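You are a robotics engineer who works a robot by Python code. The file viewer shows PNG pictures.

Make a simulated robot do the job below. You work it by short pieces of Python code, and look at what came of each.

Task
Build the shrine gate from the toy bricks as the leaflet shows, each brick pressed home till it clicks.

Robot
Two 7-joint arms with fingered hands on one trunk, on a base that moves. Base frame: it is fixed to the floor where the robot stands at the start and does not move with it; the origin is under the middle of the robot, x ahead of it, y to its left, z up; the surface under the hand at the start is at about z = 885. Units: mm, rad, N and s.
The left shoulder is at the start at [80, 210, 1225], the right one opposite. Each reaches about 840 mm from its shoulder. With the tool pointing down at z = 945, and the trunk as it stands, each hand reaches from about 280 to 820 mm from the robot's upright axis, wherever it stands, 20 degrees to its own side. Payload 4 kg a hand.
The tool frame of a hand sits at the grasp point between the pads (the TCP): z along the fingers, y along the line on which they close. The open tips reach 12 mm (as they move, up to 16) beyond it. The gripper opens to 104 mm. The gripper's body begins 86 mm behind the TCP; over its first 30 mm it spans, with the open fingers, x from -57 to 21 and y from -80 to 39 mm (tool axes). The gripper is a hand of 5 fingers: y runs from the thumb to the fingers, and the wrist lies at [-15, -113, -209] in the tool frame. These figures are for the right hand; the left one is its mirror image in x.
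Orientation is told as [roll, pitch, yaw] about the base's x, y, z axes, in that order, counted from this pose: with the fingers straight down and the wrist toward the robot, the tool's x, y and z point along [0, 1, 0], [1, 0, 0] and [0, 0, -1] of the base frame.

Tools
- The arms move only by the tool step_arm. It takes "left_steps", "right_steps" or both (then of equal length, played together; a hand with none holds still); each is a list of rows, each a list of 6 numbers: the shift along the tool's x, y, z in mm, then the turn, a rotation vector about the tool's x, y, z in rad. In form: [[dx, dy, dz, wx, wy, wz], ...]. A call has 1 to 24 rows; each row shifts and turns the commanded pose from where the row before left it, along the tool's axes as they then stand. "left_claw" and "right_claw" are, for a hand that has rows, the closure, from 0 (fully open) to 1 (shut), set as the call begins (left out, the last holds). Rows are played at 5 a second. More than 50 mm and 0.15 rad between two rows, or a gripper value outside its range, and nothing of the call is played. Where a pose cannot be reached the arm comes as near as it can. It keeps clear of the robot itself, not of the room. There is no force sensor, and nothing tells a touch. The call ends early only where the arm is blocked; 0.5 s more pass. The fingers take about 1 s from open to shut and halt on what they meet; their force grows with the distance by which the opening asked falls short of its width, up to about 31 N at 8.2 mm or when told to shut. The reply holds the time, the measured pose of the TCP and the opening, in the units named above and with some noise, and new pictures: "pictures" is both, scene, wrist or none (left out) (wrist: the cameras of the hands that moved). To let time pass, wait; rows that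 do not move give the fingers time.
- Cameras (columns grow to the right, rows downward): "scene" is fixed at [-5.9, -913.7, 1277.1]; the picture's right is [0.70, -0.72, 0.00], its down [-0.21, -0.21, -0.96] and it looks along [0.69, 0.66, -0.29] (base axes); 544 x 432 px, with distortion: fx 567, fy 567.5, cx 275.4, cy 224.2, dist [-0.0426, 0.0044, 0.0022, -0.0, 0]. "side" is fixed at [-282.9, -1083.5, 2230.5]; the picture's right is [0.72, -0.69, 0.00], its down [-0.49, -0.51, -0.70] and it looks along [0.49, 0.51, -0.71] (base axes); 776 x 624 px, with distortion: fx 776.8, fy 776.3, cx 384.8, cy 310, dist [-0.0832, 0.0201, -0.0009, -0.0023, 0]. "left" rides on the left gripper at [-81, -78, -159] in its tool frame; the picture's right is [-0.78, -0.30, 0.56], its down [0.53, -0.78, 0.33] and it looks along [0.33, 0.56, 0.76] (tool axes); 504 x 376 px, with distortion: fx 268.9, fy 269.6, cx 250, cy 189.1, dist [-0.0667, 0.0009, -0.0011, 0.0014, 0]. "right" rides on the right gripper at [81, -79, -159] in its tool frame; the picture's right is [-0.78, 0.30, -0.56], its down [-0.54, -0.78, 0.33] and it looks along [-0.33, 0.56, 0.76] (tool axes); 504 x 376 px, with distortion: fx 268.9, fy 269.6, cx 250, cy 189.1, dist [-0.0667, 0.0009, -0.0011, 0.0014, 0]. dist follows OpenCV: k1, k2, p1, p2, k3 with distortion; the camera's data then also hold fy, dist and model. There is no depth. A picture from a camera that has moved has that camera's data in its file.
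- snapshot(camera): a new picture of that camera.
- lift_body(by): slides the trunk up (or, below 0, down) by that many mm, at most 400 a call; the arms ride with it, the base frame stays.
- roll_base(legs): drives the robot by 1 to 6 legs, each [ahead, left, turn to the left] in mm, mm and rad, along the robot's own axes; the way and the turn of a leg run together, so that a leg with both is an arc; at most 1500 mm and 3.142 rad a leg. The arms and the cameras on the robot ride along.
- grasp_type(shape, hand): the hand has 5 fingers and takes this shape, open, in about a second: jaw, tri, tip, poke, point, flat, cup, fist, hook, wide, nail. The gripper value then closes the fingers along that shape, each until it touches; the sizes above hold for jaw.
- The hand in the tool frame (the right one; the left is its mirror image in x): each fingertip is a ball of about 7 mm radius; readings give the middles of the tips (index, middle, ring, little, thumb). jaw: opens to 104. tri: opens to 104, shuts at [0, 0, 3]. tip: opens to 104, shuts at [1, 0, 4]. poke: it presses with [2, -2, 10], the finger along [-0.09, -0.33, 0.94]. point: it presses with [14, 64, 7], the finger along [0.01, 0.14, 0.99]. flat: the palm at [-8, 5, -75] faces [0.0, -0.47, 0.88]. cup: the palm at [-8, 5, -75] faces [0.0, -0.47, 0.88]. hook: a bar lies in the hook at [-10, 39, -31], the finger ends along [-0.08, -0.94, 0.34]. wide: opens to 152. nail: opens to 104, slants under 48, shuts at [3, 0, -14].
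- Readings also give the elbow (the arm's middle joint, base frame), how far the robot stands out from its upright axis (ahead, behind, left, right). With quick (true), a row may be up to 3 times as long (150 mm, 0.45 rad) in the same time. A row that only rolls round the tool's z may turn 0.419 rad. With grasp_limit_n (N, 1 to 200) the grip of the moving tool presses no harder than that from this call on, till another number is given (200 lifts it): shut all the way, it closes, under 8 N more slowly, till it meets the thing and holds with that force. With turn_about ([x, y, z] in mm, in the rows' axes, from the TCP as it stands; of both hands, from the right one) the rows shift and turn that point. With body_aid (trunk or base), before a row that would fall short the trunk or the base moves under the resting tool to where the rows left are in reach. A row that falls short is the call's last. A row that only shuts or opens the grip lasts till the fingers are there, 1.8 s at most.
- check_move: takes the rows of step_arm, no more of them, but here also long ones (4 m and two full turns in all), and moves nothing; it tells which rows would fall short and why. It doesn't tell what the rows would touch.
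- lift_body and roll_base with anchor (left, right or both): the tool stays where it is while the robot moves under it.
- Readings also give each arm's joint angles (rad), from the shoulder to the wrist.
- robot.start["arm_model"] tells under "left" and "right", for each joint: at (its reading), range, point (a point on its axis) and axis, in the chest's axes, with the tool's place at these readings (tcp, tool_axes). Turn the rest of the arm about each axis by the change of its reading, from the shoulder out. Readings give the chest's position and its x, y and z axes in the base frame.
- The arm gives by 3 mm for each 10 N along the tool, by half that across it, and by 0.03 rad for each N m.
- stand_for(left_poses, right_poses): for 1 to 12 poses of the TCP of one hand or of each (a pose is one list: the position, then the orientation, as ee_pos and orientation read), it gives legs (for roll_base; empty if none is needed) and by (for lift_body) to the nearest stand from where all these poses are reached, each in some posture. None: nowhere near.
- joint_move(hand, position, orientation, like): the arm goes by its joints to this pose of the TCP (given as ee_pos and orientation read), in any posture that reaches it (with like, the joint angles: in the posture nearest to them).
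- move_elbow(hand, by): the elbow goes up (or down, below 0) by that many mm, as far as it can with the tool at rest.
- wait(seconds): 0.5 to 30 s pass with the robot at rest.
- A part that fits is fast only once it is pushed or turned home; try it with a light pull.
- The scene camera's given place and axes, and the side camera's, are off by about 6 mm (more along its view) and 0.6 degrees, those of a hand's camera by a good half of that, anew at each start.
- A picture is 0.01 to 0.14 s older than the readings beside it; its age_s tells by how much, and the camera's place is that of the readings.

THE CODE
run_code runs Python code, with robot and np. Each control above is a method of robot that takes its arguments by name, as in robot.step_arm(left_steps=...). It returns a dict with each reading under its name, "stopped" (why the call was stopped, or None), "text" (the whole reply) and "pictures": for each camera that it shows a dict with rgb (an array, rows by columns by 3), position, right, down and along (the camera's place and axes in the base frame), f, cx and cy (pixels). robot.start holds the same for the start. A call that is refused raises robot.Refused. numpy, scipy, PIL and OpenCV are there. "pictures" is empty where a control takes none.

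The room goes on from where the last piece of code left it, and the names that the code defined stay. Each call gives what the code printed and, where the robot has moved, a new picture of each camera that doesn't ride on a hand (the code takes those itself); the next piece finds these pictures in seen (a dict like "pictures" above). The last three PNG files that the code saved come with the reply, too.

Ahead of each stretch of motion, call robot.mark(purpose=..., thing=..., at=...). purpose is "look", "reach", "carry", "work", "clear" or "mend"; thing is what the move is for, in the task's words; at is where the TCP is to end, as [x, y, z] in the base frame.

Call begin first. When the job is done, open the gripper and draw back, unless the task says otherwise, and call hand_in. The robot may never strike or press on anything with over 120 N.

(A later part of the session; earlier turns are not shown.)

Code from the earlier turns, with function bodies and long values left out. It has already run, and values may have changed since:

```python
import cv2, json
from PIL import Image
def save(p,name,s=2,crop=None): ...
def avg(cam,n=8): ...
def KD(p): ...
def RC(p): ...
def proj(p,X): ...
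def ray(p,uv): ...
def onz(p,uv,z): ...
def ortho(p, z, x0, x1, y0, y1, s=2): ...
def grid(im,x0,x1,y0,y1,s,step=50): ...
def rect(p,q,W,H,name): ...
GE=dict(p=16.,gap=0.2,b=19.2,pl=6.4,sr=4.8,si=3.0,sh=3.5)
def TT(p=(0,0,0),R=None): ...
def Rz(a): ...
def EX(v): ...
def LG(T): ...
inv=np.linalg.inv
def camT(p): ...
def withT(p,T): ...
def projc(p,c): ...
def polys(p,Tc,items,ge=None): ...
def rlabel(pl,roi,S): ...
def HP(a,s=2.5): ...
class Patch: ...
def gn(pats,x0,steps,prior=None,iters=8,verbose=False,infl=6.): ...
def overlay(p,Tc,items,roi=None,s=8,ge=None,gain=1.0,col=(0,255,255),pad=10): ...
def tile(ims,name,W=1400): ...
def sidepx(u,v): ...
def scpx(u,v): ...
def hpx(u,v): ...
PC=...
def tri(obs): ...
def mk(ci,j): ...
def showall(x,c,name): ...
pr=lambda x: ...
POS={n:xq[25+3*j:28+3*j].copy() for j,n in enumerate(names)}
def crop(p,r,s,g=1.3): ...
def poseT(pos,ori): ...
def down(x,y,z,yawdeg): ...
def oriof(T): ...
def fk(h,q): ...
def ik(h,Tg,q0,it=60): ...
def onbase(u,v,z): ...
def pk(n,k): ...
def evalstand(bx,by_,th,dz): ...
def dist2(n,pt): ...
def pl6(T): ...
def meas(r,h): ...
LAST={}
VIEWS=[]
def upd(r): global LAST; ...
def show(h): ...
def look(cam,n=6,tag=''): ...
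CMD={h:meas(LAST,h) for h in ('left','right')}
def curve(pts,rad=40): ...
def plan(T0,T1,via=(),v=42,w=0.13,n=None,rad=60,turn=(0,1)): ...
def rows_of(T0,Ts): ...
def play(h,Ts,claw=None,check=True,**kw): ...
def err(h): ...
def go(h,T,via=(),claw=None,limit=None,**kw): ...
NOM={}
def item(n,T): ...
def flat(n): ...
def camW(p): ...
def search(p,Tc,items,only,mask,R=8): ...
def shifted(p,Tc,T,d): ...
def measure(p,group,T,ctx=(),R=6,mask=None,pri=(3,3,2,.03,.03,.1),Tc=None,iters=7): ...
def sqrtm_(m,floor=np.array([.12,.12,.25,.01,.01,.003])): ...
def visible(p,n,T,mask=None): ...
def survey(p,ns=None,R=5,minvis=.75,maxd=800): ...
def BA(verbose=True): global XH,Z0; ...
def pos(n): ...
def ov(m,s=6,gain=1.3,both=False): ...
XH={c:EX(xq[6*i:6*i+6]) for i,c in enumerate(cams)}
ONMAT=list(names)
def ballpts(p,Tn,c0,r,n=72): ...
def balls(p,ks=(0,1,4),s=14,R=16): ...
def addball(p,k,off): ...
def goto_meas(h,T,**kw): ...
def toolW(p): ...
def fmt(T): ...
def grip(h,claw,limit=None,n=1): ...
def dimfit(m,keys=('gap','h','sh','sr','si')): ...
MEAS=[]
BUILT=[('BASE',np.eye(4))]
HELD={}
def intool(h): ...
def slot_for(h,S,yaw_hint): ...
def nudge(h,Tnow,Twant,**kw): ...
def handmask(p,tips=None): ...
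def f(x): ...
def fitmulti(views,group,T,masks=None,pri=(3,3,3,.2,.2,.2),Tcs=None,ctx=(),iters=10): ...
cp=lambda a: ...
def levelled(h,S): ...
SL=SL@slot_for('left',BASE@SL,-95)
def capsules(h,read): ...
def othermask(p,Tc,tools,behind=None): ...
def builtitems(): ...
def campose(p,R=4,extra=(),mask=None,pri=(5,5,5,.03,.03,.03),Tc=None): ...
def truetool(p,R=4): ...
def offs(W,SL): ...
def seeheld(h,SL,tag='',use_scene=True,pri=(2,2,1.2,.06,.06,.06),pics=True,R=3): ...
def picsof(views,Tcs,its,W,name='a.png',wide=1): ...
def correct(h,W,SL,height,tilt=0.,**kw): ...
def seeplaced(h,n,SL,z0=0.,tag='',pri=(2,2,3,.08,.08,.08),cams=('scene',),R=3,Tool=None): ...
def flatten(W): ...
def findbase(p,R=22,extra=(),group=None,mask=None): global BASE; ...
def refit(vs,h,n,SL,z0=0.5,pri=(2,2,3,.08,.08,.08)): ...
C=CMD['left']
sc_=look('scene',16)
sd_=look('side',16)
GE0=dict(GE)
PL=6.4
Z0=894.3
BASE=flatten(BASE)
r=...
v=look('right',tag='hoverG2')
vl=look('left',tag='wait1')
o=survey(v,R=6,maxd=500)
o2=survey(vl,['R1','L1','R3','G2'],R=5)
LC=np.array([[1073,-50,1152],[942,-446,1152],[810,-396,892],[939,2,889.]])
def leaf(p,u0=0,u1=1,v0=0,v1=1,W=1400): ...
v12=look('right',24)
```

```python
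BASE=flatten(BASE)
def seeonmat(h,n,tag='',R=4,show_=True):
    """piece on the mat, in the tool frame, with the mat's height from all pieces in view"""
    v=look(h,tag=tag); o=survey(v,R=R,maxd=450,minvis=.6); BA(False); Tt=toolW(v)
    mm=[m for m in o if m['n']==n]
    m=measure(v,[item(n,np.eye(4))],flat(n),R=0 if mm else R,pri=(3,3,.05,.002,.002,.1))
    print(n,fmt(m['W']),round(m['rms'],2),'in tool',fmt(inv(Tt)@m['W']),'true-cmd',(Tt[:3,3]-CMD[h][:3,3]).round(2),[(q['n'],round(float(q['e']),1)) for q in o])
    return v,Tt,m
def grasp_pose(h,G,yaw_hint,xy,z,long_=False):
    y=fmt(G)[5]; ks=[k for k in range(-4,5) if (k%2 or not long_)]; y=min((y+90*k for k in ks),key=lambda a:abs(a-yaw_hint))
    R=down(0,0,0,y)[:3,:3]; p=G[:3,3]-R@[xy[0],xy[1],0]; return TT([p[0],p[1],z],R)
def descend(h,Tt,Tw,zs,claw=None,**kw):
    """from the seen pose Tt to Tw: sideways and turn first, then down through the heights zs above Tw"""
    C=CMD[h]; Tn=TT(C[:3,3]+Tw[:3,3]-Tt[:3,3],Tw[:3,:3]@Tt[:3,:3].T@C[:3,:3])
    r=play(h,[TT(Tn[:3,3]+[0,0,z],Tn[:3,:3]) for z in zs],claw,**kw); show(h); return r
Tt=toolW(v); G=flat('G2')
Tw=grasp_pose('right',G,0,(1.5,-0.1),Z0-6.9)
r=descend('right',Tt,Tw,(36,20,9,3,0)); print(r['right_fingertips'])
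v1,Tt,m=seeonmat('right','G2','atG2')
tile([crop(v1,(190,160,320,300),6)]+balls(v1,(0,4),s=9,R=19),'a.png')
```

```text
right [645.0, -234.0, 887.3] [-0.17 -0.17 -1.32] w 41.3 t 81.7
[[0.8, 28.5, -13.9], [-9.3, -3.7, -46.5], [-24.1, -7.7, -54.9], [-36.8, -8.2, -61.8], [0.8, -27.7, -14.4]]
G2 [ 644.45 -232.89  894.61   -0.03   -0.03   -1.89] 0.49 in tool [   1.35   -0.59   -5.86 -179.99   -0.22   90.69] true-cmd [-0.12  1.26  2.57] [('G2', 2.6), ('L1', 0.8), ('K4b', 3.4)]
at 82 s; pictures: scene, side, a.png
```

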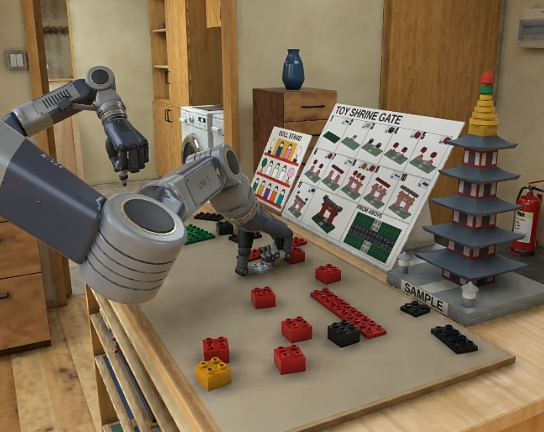

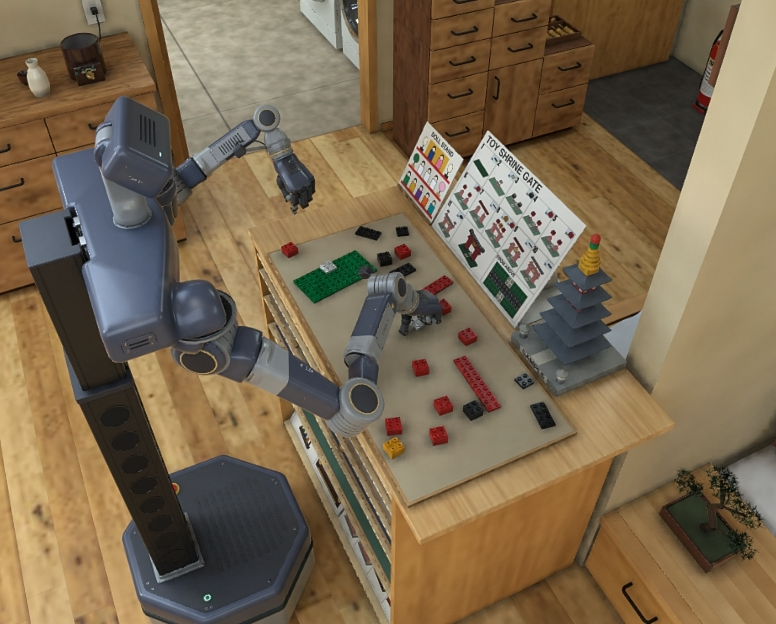

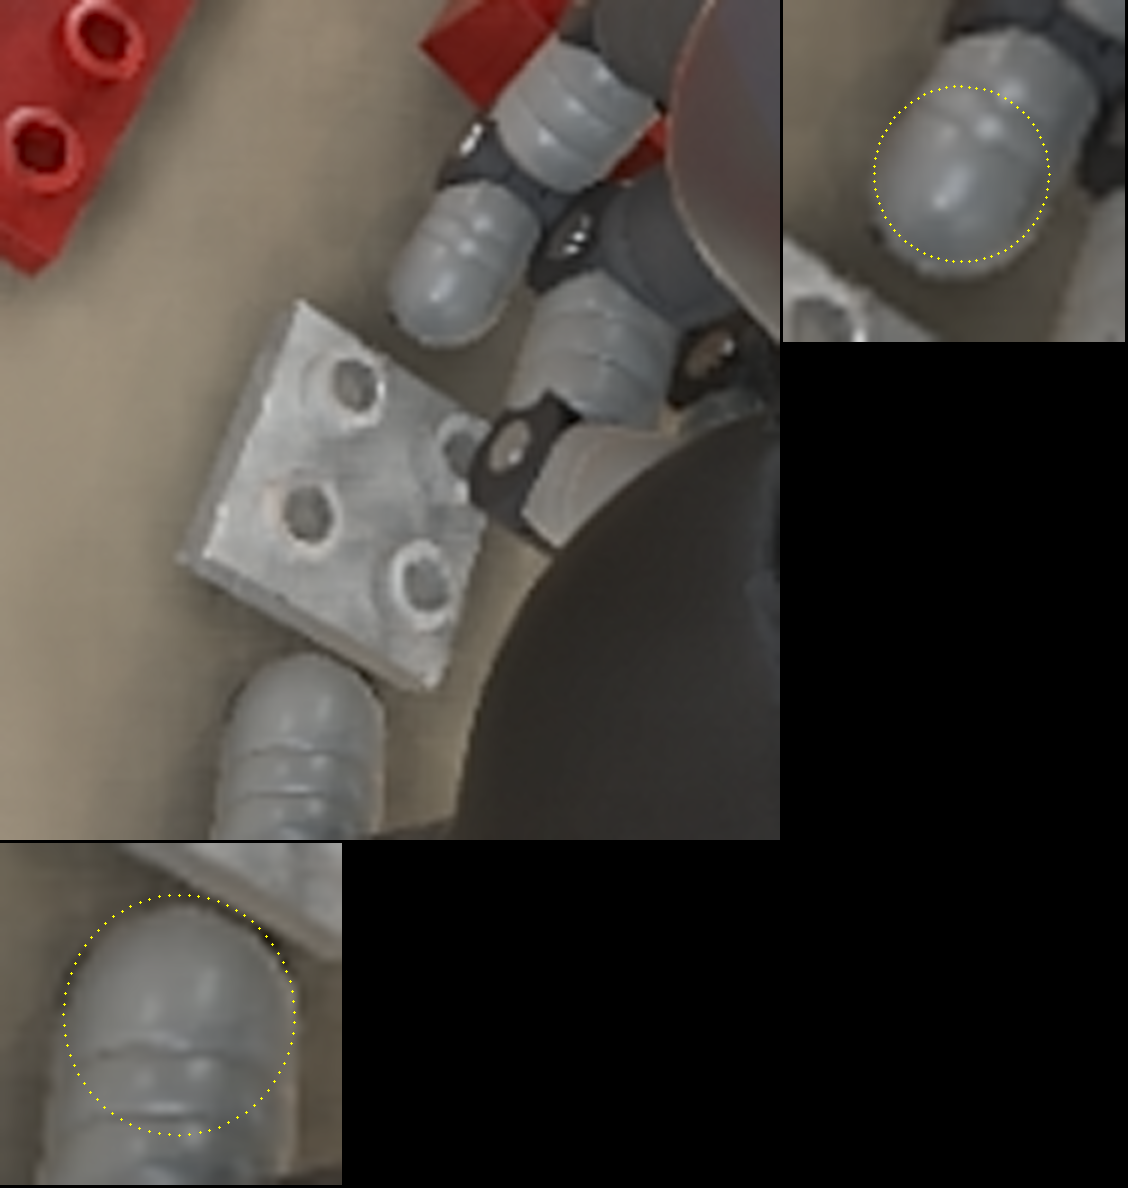

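```python
def nailgrip(h,n,m,width=28.5,limit=3,lift=(4,10,18,26)):
    r=grip(h,1-width/104,limit,n=3); C=CMD[h]
    r=play(h,[TT(C[:3,3]+[0,0,z],C[:3,:3]) for z in lift]); show(h); print(r[h+'_fingertips'][0],r[h+'_fingertips'][4])
    v=look(h,tag='lift'+n); Tc=camW(v); Tt=toolW(v); N=NOM[h]@XH[h]
    W0=Tt@TT([0,0,2.8])@N@m['M']
    mm=measure(v,[item(n,np.eye(4))],W0,R=5,pri=(2,2,1.5,.1,.1,.1),iters=12); print('held',fmt(inv(Tt)@mm['W']),round(mm['rms'],2),mm['sd'][:3].round(2))
    HELD[h]=[n,mm['M']]; return v,Tt,mm
ONMAT.remove('G2')
v,Tt,mm=nailgrip('right','G2',m)
sc_=look('scene',10); c=projc(sc_,(inv(camW(sc_))@mm['W'])[:3,3]).astype(int)
o,im=overlay(sc_,camW(sc_),mm['items'],roi=[c[0]-30,c[1]-25,c[0]+30,c[1]+15],s=11)
tile([ov(mm,8,both=True),o,im],'a.png')
```

```text
right [644.3, -235.3, 887.5] [-0.06 -0.17 -1.43] w 30.2 t 82.8
  tips [[2.7, 20.6, -13.7], [-9.1, -3.9, -50.4]] [2.0, -23.3, -16.3] err [-0.85  0.22  1.32 -0.08  0.   -0.17]
right [642.4, -234.3, 911.2] [-0.06 -0.11 -1.32] w 27.9 t 84.7
[2.2, 21.5, -12.4] [1.8, -21.2, -15.1]
held [   1.75   -5.62   -2.56 -176.67   -6.35   90.83] 0.95 [0.64 0.7  1.15]
at 85 s; pictures: scene, side, a.png
```

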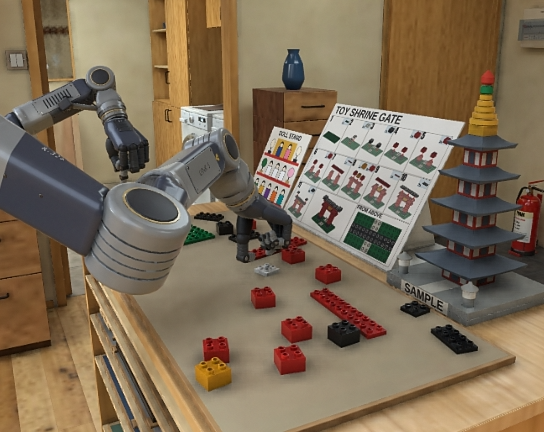

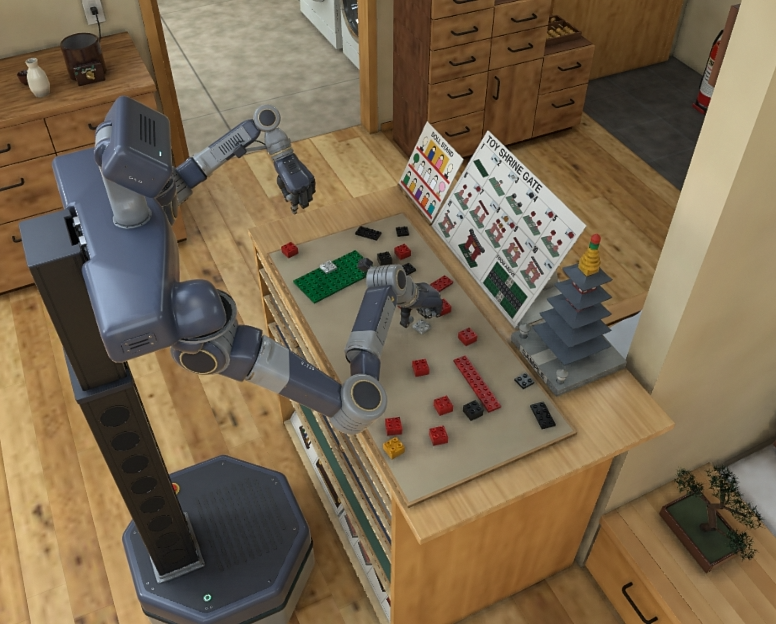

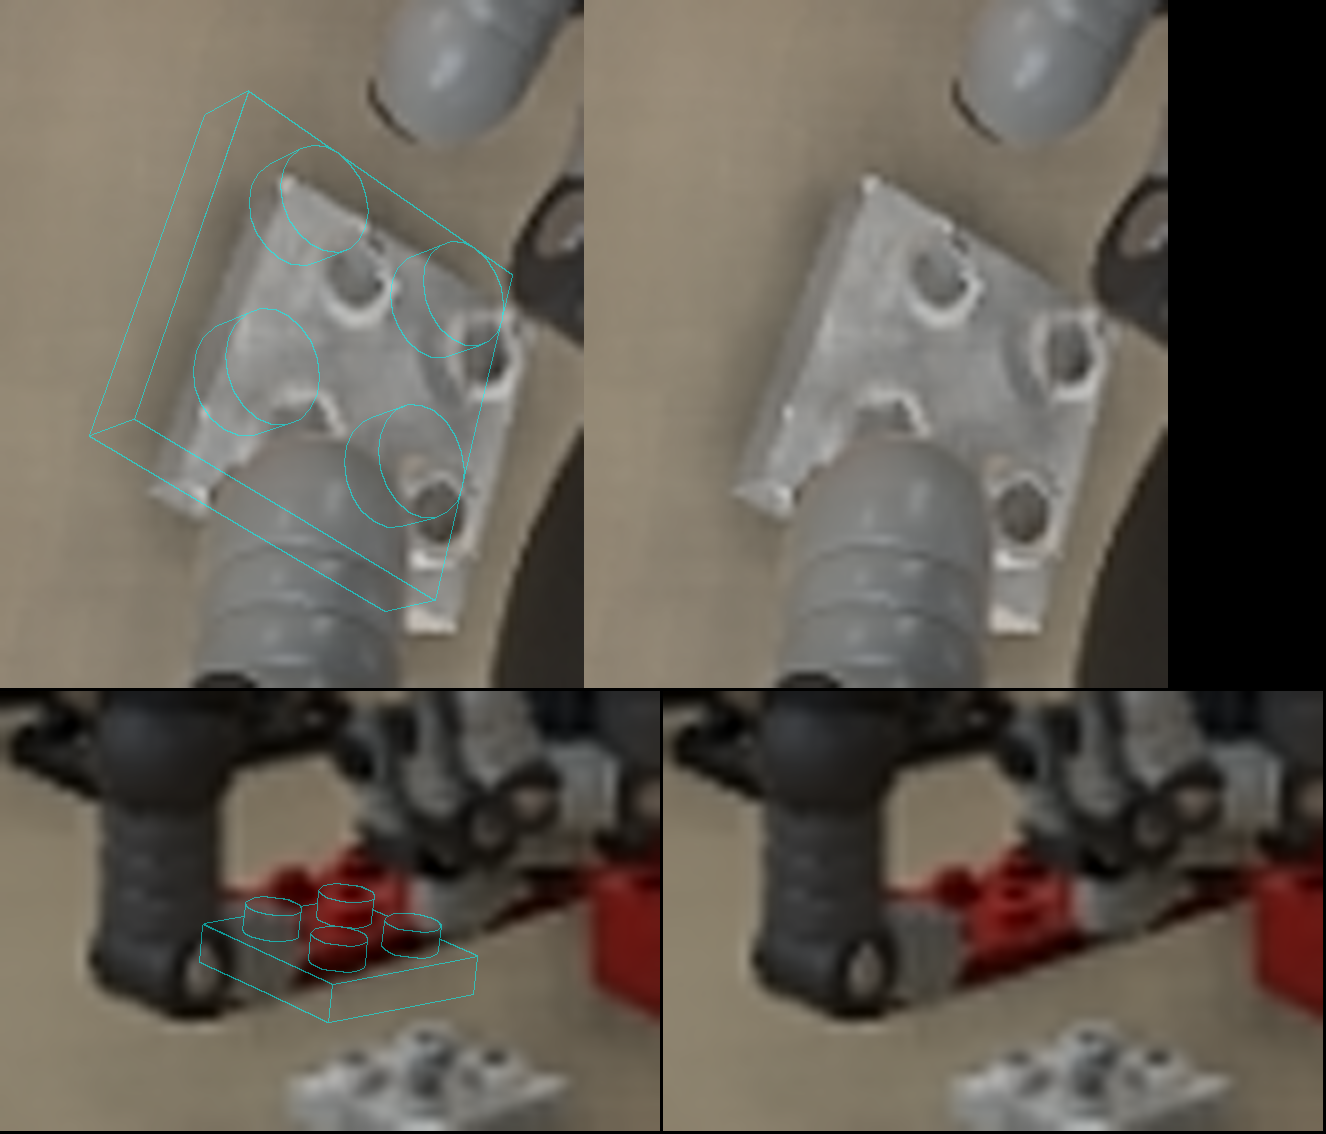

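```python
HELD.pop('right')
def moved(n,x,y,yaw=None):
    """a piece has shifted: keep its old sightings under another name"""
    k=n+'_%d'%len(MEAS); PC[k]=PC[n]; POS[k]=POS[n].copy()
    for m in MEAS:
        if m['n']==n: m['n']=k
    POS[n]=np.array([x,y,POS[n][2] if yaw is None else yaw])
    if n not in ONMAT: ONMAT.append(n)
moved('G2',645,-247)
m=measure(v,[item('G2',np.eye(4))],flat('G2'),R=12,pri=(5,5,.05,.002,.002,.3),iters=14); print(fmt(m['W']),m['rms'])
POS['G2']=np.r_[m['W'][:2,3],np.radians(fmt(m['W'])[5])]
m3=measure(sc_,[item('R3',np.eye(4))],flat('R3'),R=2,pri=(3,3,.05,.002,.002,.1)); print('R3',fmt(m3['W']),m3['rms']); pos('R3')
tile([ov(m,8,both=True)],'a.png')
```

```text
[ 645.43 -249.24  894.61   -0.04   -0.01   -0.5 ] 0.5442161291523128
R3 [ 719.07 -241.97  894.6    -0.      0.    -14.02] 0.5928541898035473
R3 [ 719.16 -242.25] -12.88
at 85 s; pictures: a.png
```

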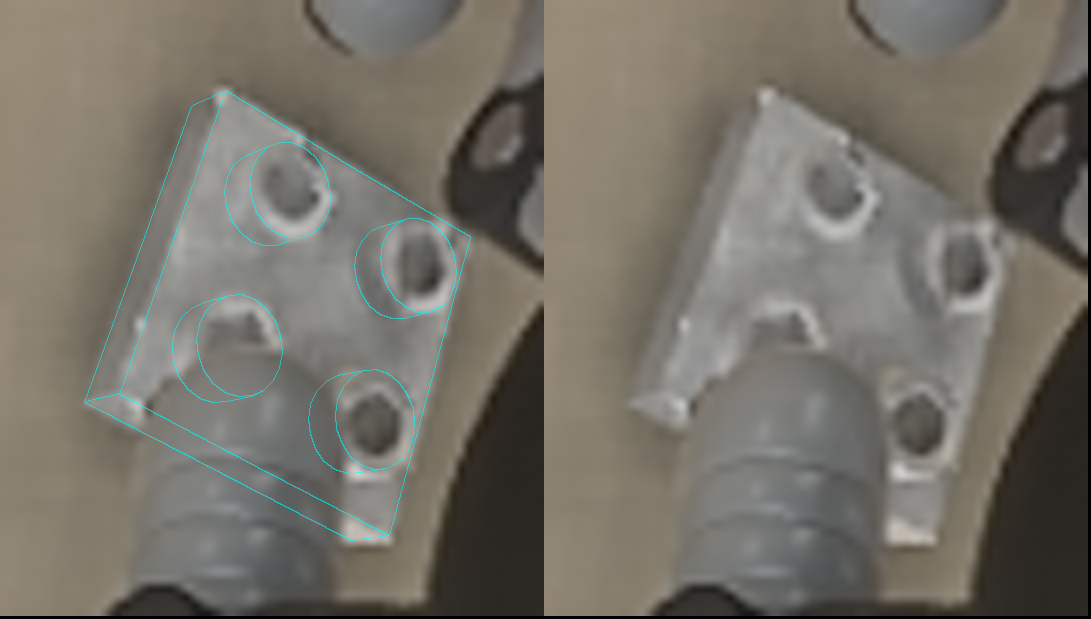

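```python
robot.mark(purpose='mend',thing='second grey 2x2 plate (step 2)',at=[645,-250,888])
Tt=toolW(v); G=flat('G2'); C=CMD['right']
Tw=grasp_pose('right',G,0,(2.0,-0.3),Z0-6.9)
Tn=TT(C[:3,3]+Tw[:3,3]-Tt[:3,3],Tw[:3,:3]@Tt[:3,:3].T@C[:3,:3]); Tn[2,3]=886.2; print(fmt(Tn))
Ts=[TT([*(C[:2,3]*(1-f)+Tn[:2,3]*f),Tn[2,3]+z],Tn[:3,:3]) for f,z in [(.25,26),(.65,25),(1,22),(1,15),(1,8),(1,3),(1,0)]]
r=play('right',Ts,1-41/104); show('right')
v1,Tt,m=seeonmat('right','G2','atG2b')
r=grip('right',1-26/104,3,n=5)
v=look('right',tag='gripG2'); Tt=toolW(v)
mm=measure(v,[item('G2',np.eye(4))],m['W'],R=5,pri=(2,2,1,.05,.05,.1),iters=12); print('in tool',fmt(inv(Tt)@mm['W']),round(mm['rms'],2))
tile([crop(v1,(190,160,320,300),5),crop(v,(190,160,320,300),5)],'a.png')
```

```text
[ 646.7  -252.93  886.2  -179.98   -0.11   89.39]
right [645.1, -251.7, 888.5] [-0.11 -0.06 -0.8 ] w 41.6 t 86.3
G2 [ 643.92 -248.12  894.83   -0.01   -0.02   -0.88] 0.49 in tool [   3.82   -1.02   -5.57 -179.93   -0.08   90.27] true-cmd [-1.79  0.96  3.07] [('L1', 1.3), ('G2', 1.5)]
right [645.3, -251.9, 887.6] [ 0.    0.06 -0.8 ] w 27.6 t 87.8
  tips [[2.2, 19.2, -14.4], [-9.0, -4.6, -52.1]] [2.5, -22.1, -15.9] err [-1.4   1.03  1.4  -0.11  0.04 -0.19]
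in tool [  3.03  -1.11  -5.85 179.74  -0.13  90.57] 0.56
at 88 s; pictures: scene, side, a.png
```

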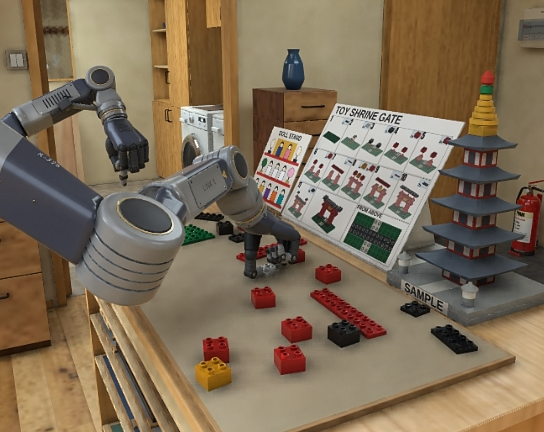

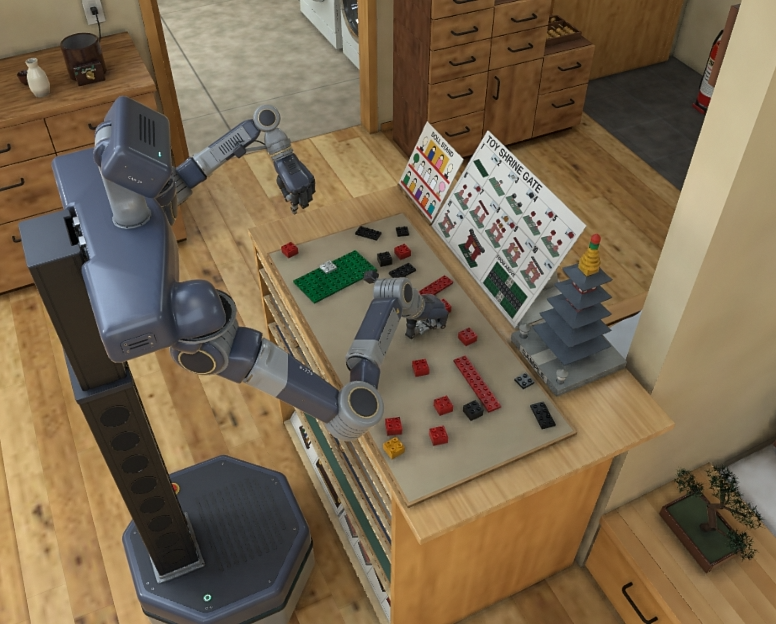

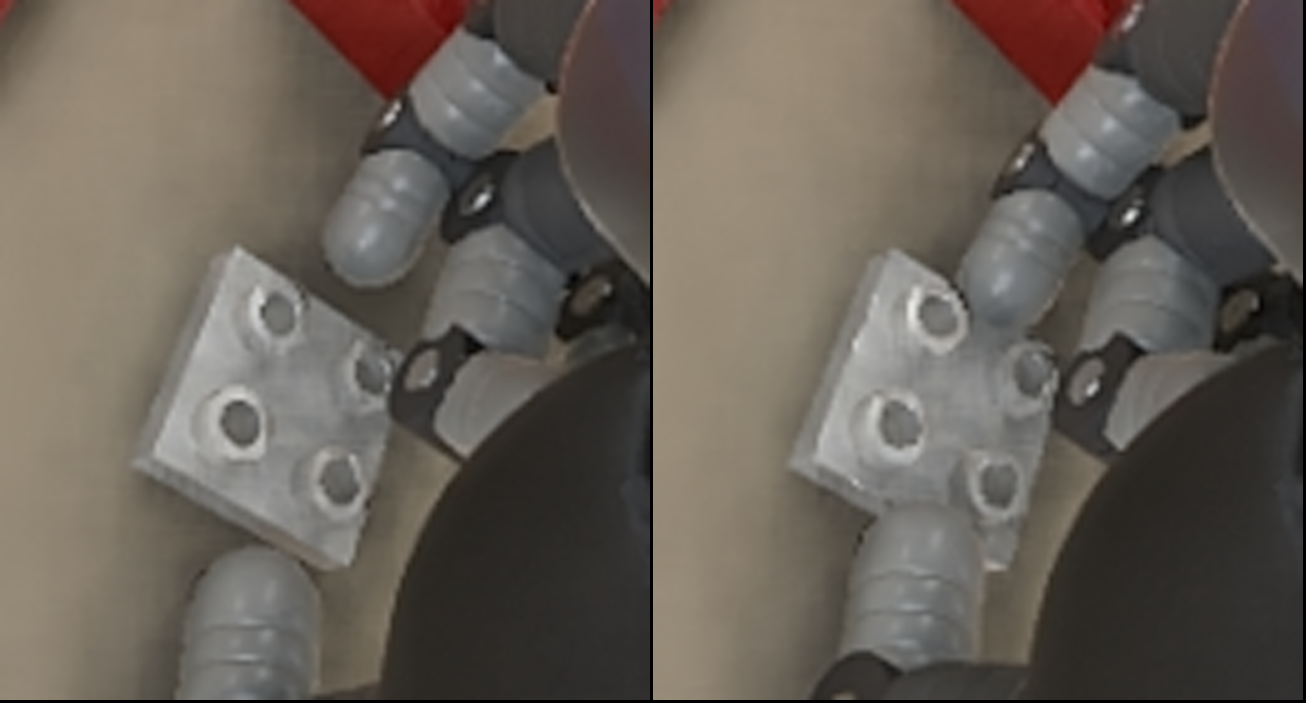

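```python
def liftcheck(h,n,M,lift=(3,8,14,20),dz=2.8):
    C=CMD[h]; r=play(h,[TT(C[:3,3]+[0,0,z],C[:3,:3]) for z in lift]); show(h); print(r[h+'_fingertips'][0],r[h+'_fingertips'][4])
    v=look(h,tag='lift'+n); Tt=toolW(v); N=NOM[h]@XH[h]
    mm=measure(v,[item(n,np.eye(4))],Tt@TT([0,0,dz])@N@M,R=5,pri=(2,2,1.5,.1,.1,.1),iters=12); print('held',fmt(inv(Tt)@mm['W']),round(mm['rms'],2),mm['sd'][:3].round(2))
    HELD[h]=[n,mm['M']]
    s=look('scene',10); c=projc(s,(inv(camW(s))@mm['W'])[:3,3]).astype(int); k=1 if PC[n][0]<5 else 2
    o,im=overlay(s,camW(s),mm['items'],roi=[c[0]-30*k,c[1]-25*k,c[0]+30*k,c[1]+20*k],s=11//k)
    tile([ov(mm,8 if PC[n][0]<3 else 5 if k==1 else 3,both=True),o,im],'a.png'); return v,Tt,mm
ONMAT.remove('G2')
v,Tt,mm=liftcheck('right','G2',mm['M'])
```

```text
right [645.1, -252.8, 906.7] [-0.11  0.06 -0.8 ] w 24.5 t 89.1
[2.9, 19.0, -14.0] [2.7, -20.1, -15.6]
held [   2.     -2.28   -1.34 -177.78    2.02   95.45] 0.61 [0.28 0.25 0.44]
at 90 s; pictures: scene, side, a.png
```

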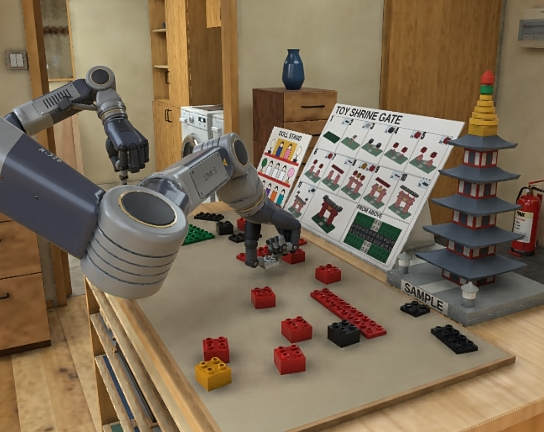

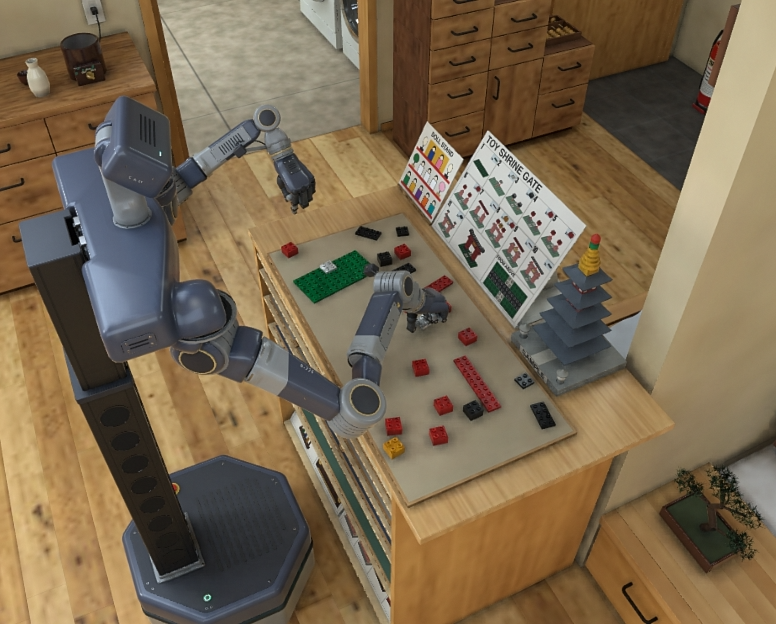

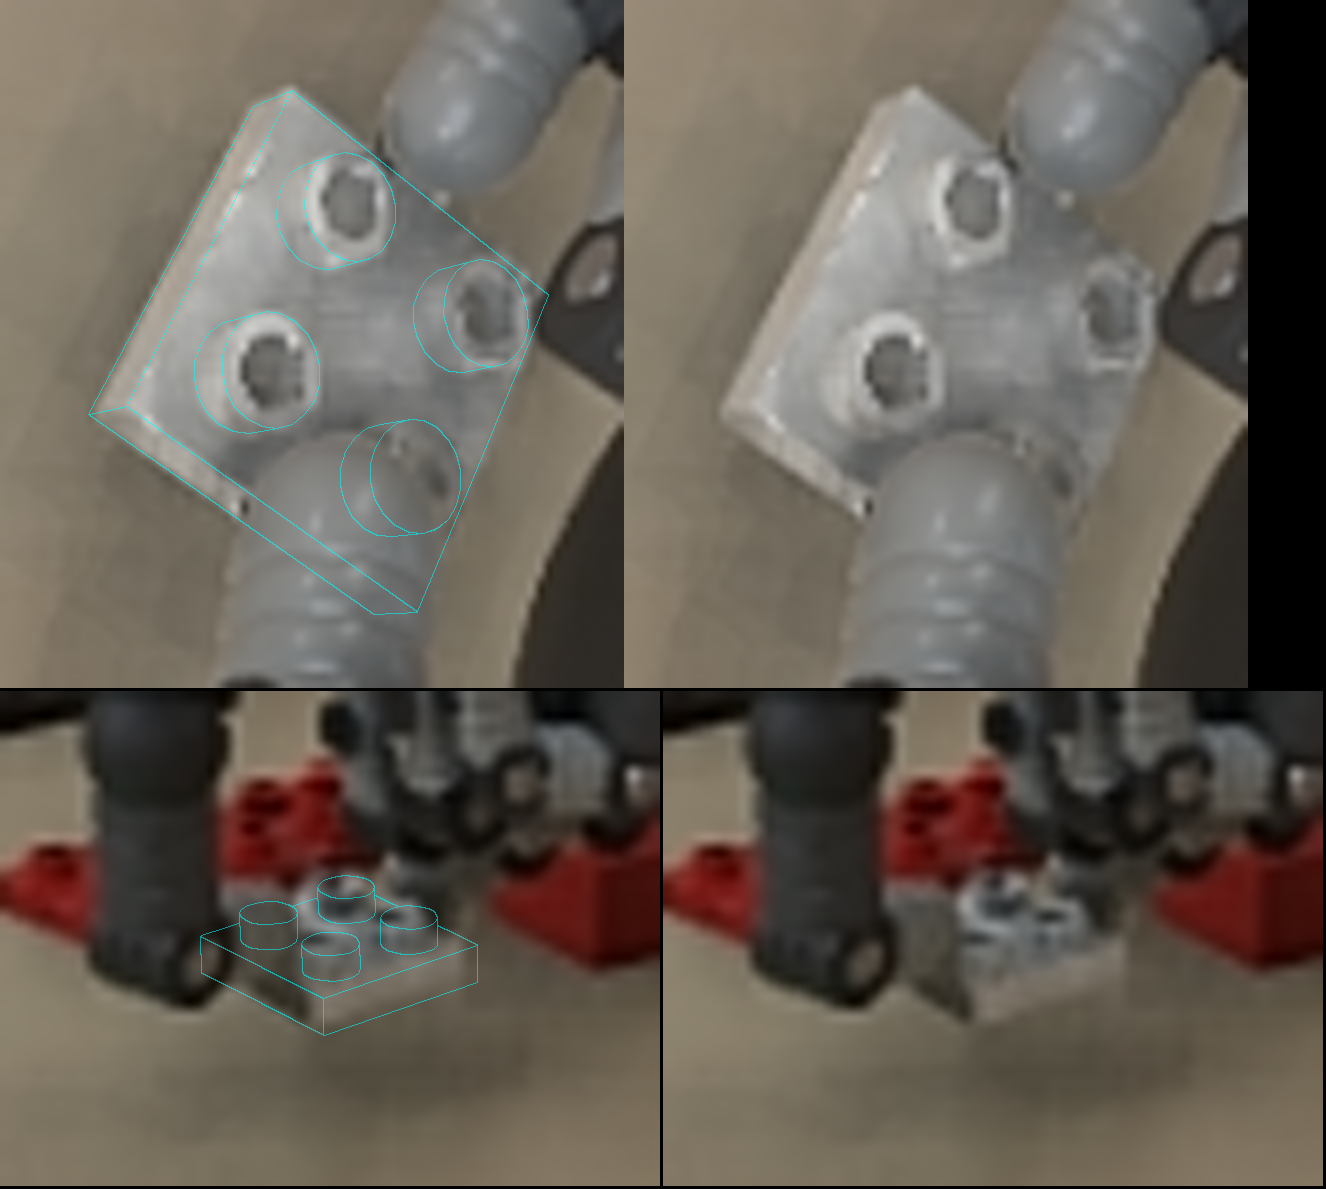

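```python
def viewset(h,n,W,cams,tag='',R=4,nfr=8):
    """pictures from the working hand and other cameras, each posed by the base plate"""
    v=look(h,nfr,tag=tag); ex=[item(n,W(camW(v)))] if callable(W) else [item(n,W)]
    mb,Tc=campose(v,R=R,extra=ex); Tt=Tc@inv(NOM[h]@XH[h]); Wn=W(Tc) if callable(W) else W
    views=[v];Tcs=[Tc];masks=[None]; q=[round(float(mb['rms']),2)]
    for c in cams:
        s=look(c,10); mk_=othermask(s,camW(s),{h:Tt},None); fixed=c in('scene','side')
        ms,Ts=campose(s,R=2 if fixed else 5,extra=[item(n,Wn)],mask=mk_,pri=(2,2,2,.002,.002,.002) if fixed else (4,4,4,.008,.008,.008))
        views.append(s);Tcs.append(Ts);masks.append(othermask(s,Ts,{h:Tt},Wn[:3,3])); q.append(round(float(ms['rms']),2))
    return views,Tcs,masks,Tt,Wn,q
def seeheld(h,SL,cams=(),tag='',pri=(2,2,1.5,.06,.06,.06),R=4,R2=0):
    n=HELD[h][0]; views,Tcs,masks,Tt,W,q=viewset(h,n,lambda Tc:Tc@HELD[h][1],cams,tag,R); print('predicted',offs(W,SL),'basefit',q)
    if R2: W=measure(views[0],[item(n,np.eye(4))],W,ctx=builtitems(),R=R2,pri=pri,Tc=Tcs[0])['W']
    W,sd,rm=fitmulti(views,[item(n,np.eye(4))],W,Tcs=Tcs,masks=masks,ctx=builtitems(),pri=pri); print('seen',offs(W,SL),sd[:3].round(2),rm,'in tool',fmt(inv(Tt)@W))
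    print('true-cmd',(Tt[:3,3]-CMD[h][:3,3]).round(2)); HELD[h][1]=inv(Tcs[0])@W
    picsof(views,Tcs,[item(n,W)],W); return W,Tt,views,Tcs
def seeplaced(h,n,SL,z0=0.,cams=(),tag='',pri=(2,2,3,.08,.08,.08),R=4,fixxy=True):
    views,Tcs,masks,Tt,W0,q=viewset(h,n,BASE@TT([0,0,z0])@SL,cams,tag,R)
    W,sd,rm=fitmulti(views,[item(n,np.eye(4))],W0,Tcs=Tcs,masks=masks,ctx=builtitems(),pri=pri,iters=12); print('seen',offs(W,SL),sd[:3].round(2),rm,'basefit',q)
    if fixxy:
        for k in range(len(views)):
            W1,sd,rm=fitmulti([views[k]],[item(n,np.eye(4))],BASE@TT([0,0,offs(W,SL)[2]])@SL,Tcs=[Tcs[k]],masks=[masks[k]],ctx=builtitems(),pri=(.02,.02,3,.02,.02,.001)); print('  ',views[k]['cam'],offs(W1,SL)[2:5],sd[2].round(2),rm)
    print('true-cmd',(Tt[:3,3]-CMD[h][:3,3]).round(2))
    picsof(views,Tcs,[item(n,W)],W); return W,Tt,views,Tcs
def picsof(views,Tcs,its,W,name='a.png'):
    ims=[]
    for k,(p,Tc) in enumerate(zip(views,Tcs)):
        X=(inv(Tc)@W@[0,0,GE[its[0][2]]*.7,1])[:3]; c=projc(p,X).round().astype(int); L=max(i[0] for i in its); ppm=p['f']/np.linalg.norm(X)
        a=int(ppm*(34 if L<3 else 48 if L<5 else 100))+2; b=int(a*(.72 if k==0 else .62)); s=max(2,int(345/a)); H,Wd=p['rgb'].shape[:2]
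        r=[max(c[0]-a,0),max(c[1]-b,0),min(c[0]+a,Wd),min(c[1]+b,H)]
        ims+=[np.hstack(overlay(p,Tc,its+builtitems(),roi=r,s=s,gain=1.4))]
    tile(ims,name,1420)
m=findbase(vl,R=5)
N=NOM['right']@XH['right']; d=HELD['right'][1][:3,3]; HELD['right'][1][:3,3]-=d/np.linalg.norm(d)*1.8
SL=TT([0,-32,PL]); SL=SL@slot_for('right',BASE@SL,-7)
Tw=levelled('right',BASE@TT([0,0,11])@SL); print(fmt(Tw),np.degrees(oriof(Tw)))
robot.mark(purpose='carry',thing='second grey 2x2 plate (step 2)',at=(Tw[:3,3]-[0,0,7]).round(1).tolist())
r=nudge('right',Tt,Tw,via=[CMD['right'][:3,3]+[-5,0,28],Tw[:3,3]+[0,0,22]],v=28,w=.11,rad=25)
W,Tt,vs,Tcs=seeheld('right',SL,cams=('left',),R=6,R2=4)
```

```text
BASE [612.86  25.09 895.14   0.11  -0.    -6.82] 0.36
[611.93  -9.5  909.39 180.     0.    88.55] [ 0.          0.         -1.45308235]
right [610.7, -9.4, 907.8] [ 0.29  0.29 -1.26] w 26.8 t 92.4
  meas-cmd [-2.2   0.44  0.25  0.07  0.09  0.  ]
predicted [-2.23  1.52  9.87  1.98 -1.64  0.2 ] basefit [0.44, 0.37]
seen [-3.19  1.7   9.94  2.69 -0.85  0.46] [0.1  0.11 0.16] [0.44, 0.36] in tool [   3.     -3.89   -2.9  -177.08    1.23   95.18]
true-cmd [-3.01  2.12  0.69]
at 92 s; pictures: scene, side, a.png
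```

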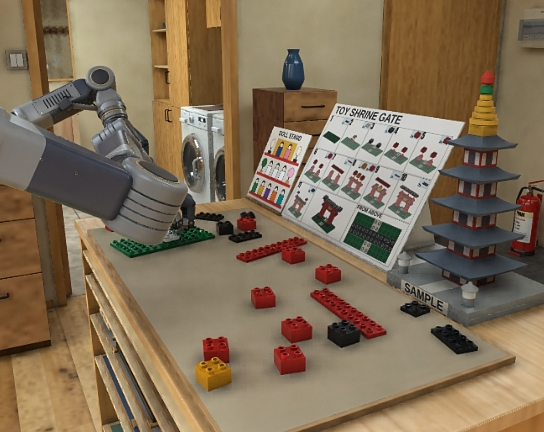

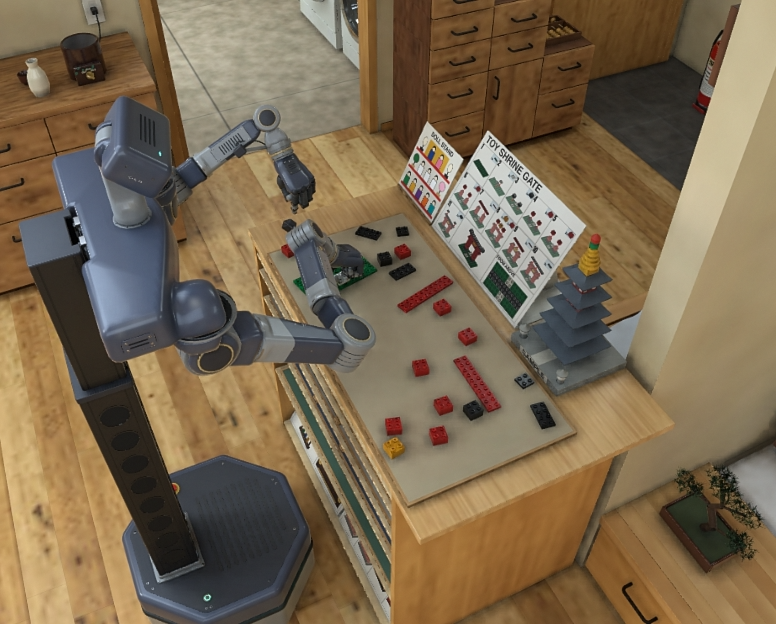

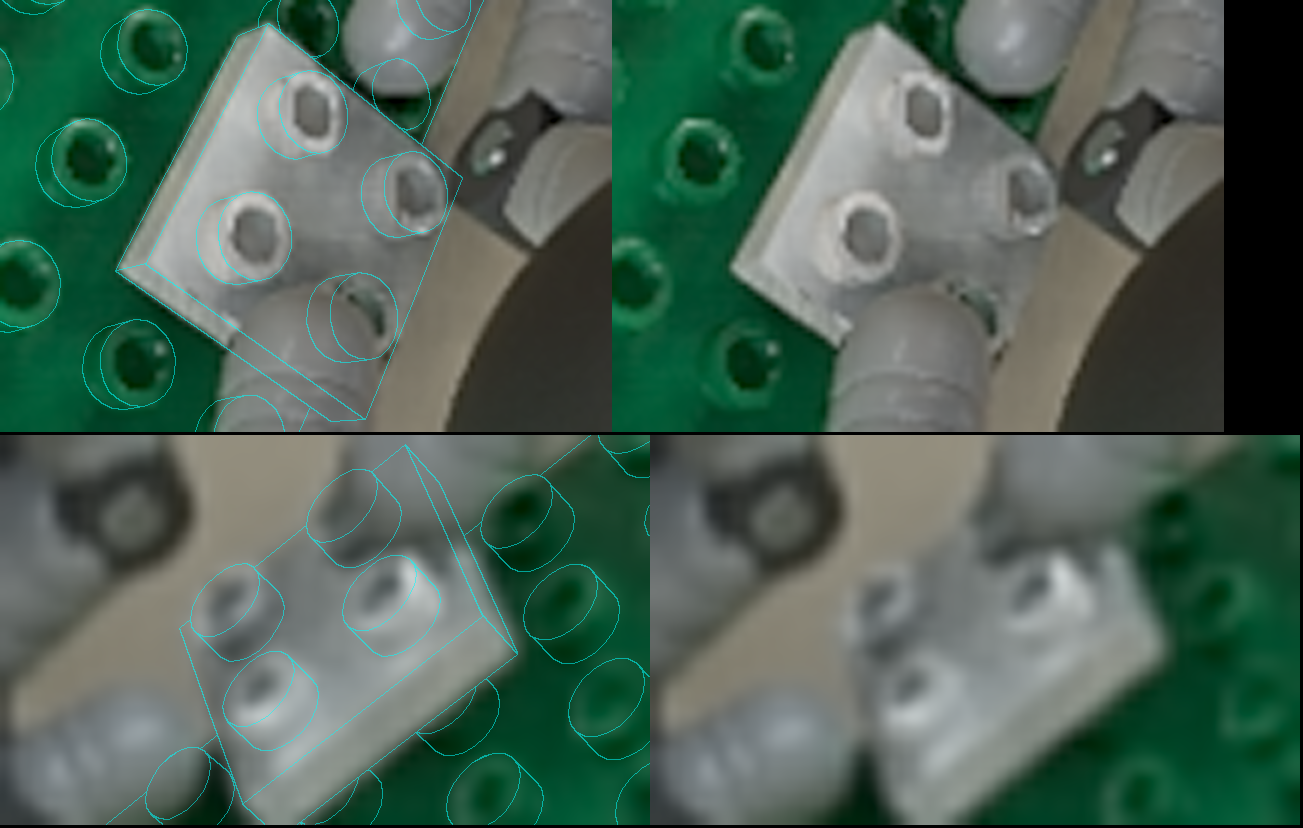

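```python
r=go('right',correct('right',W,SL,6.2,tilt=.6),n=2)
W,Tt,vs,Tcs=seeheld('right',SL,cams=('left',))
```

```text
right [612.7, -10.8, 903.5] [-1.38  1.09 -1.83] w 26.1 t 93.3
  meas-cmd [-3.08  1.26 -0.38 -0.03  0.24 -0.07]
predicted [ 0.61 -0.25  5.19  1.11 -0.38 -0.03] basefit [0.43, 0.38]
seen [ 0.28 -0.35  3.92  2.34  0.72  0.47] [0.13 0.15 0.22] [0.47, 0.36] in tool [   2.98   -4.21   -1.62 -175.86    0.14   94.64]
true-cmd [-2.4   1.84 -0.34]
at 93 s; pictures: scene, side, a.png
```

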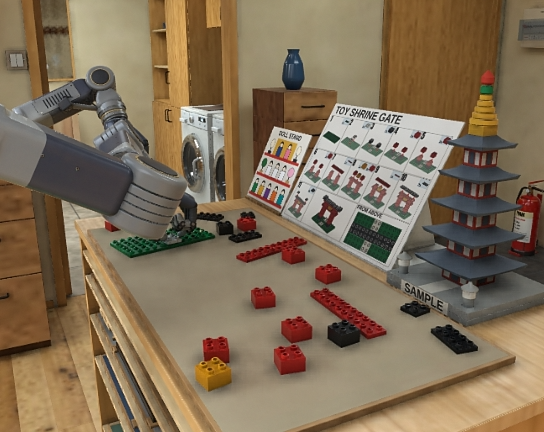

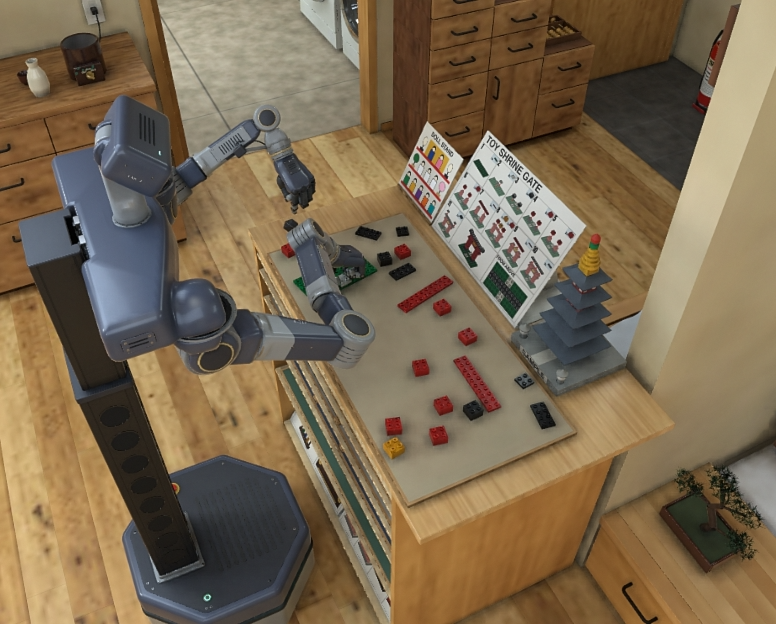

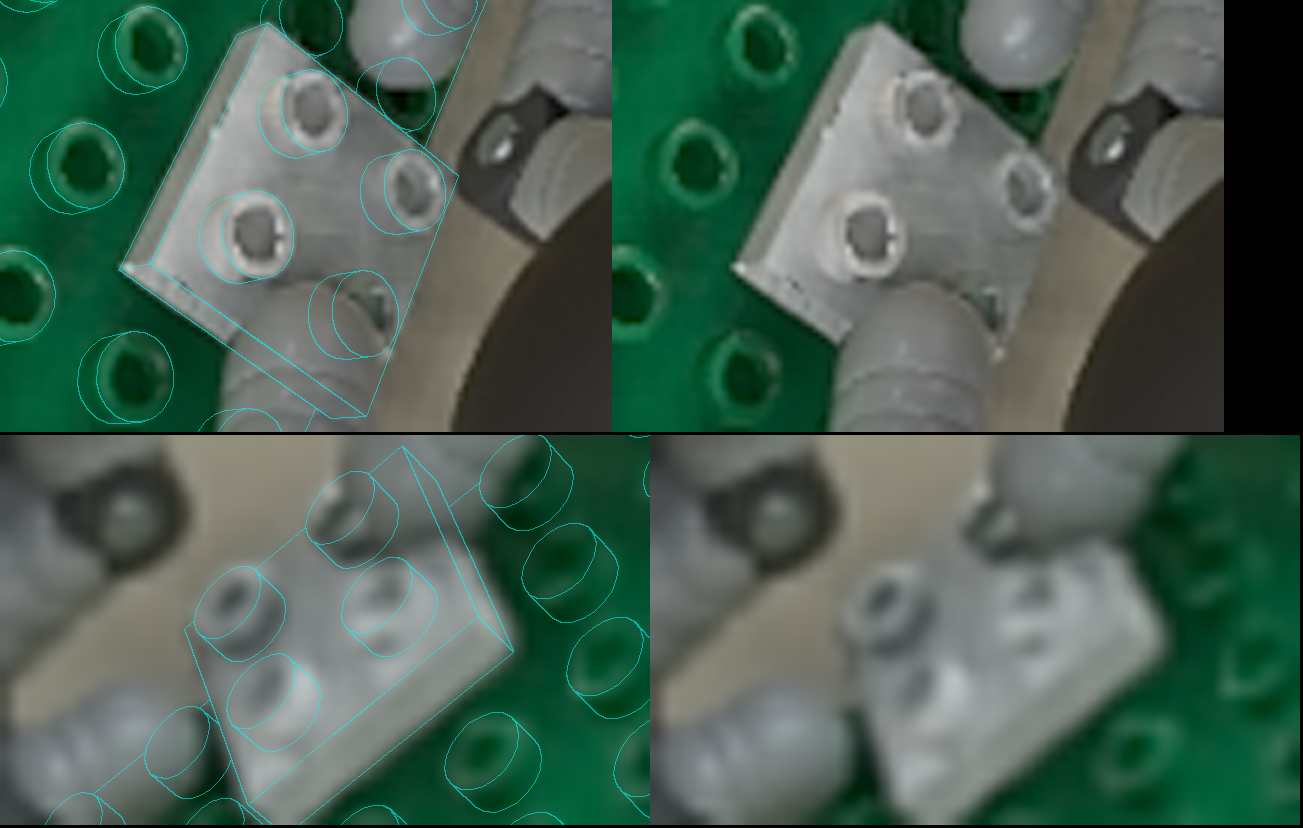

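```python
print(fmt(CMD['right']), fmt(CMD['left']), fmt(BASE))
v=look('right',tag='pre'); v2=look('left',tag='pre')
tile([crop(v,[120,80,400,330],3),crop(v2,[120,40,400,290],3)],'a.png')
```

```text
[ 615.78  -12.06  903.88 -179.15    1.34   88.26] [640. 205. 990. 180.   0.  -5.] [612.86  25.09 894.83   0.     0.    -6.82]
at 93 s; pictures: a.png
```

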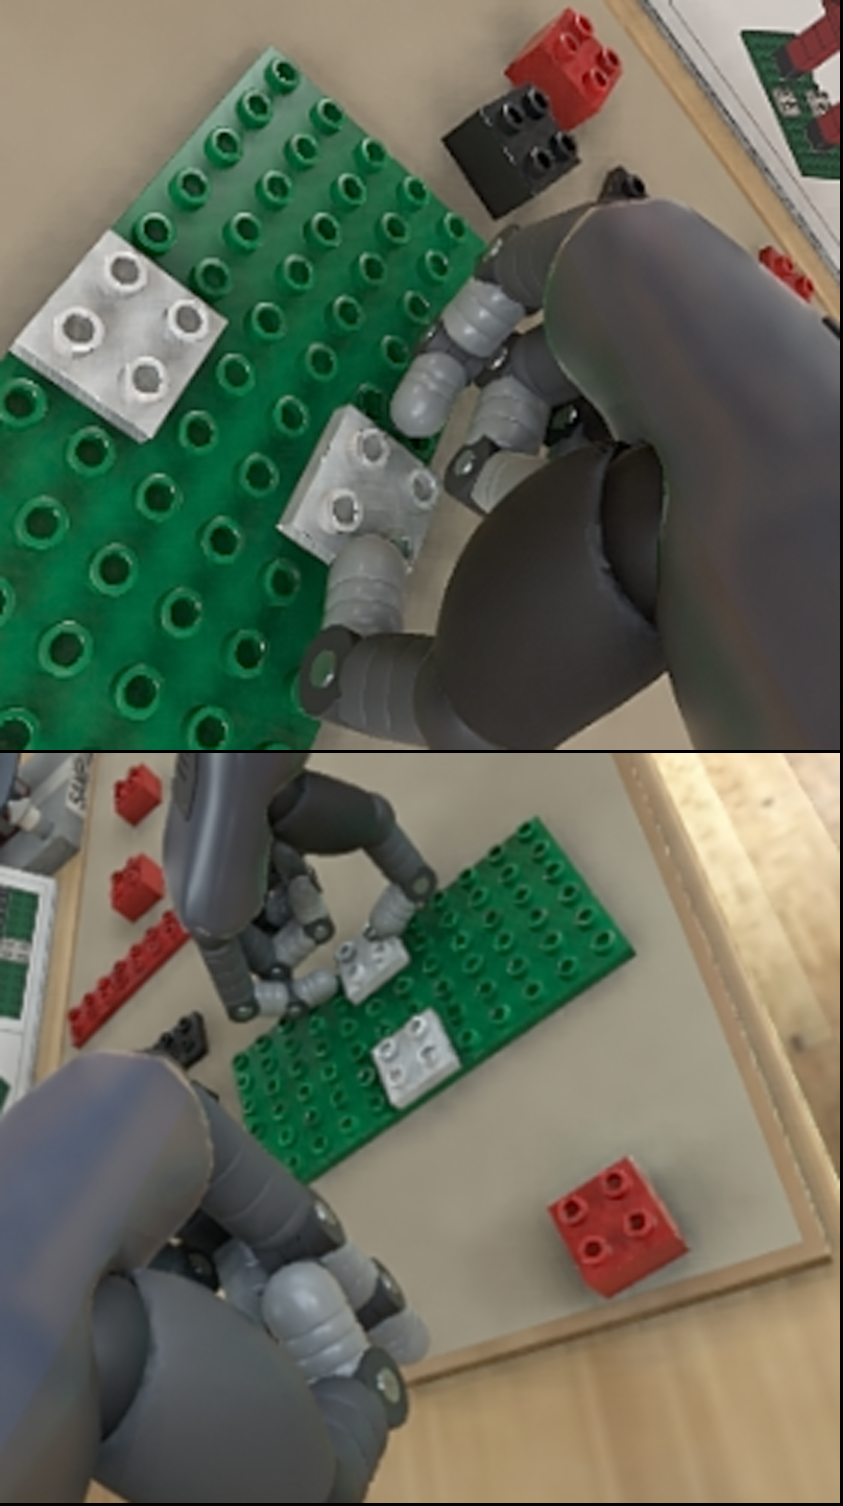

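```python
C=CMD['right']
robot.mark(purpose='clear',thing='second grey plate',at=[float(C[0,3]),float(C[1,3]-4),float(C[2,3]+40)])
r=play('right',[TT(C[:3,3]+[0,0,z],C[:3,:3]) for z in (0.8,2,5,12,24,36,40)],claw=1-41/104); show('right')
HELD.pop('right',None)
W,Tt,views,Tcs=seeplaced('right','G2',SL,z0=3.8,cams=('left',),tag='G2rel')
print(fmt(BASE))
```

```text
right [613.0, -11.5, 944.5] [-1.43  0.86 -1.83] w 40.9 t 95.4
seen [-0.09 -0.58  4.17  1.99 -0.09  3.21] [0.07 0.1  0.15] [0.35, 0.34] basefit [0.42, 0.36]
   right [ 4.36  1.56 -0.21] 0.15 [0.5]
   left [4.52 1.48 0.5 ] 0.18 [0.43]
true-cmd [-1.88  2.02 -0.29]
[612.86  25.09 894.83   0.     0.    -6.82]
at 95 s; pictures: scene, side, a.png
```

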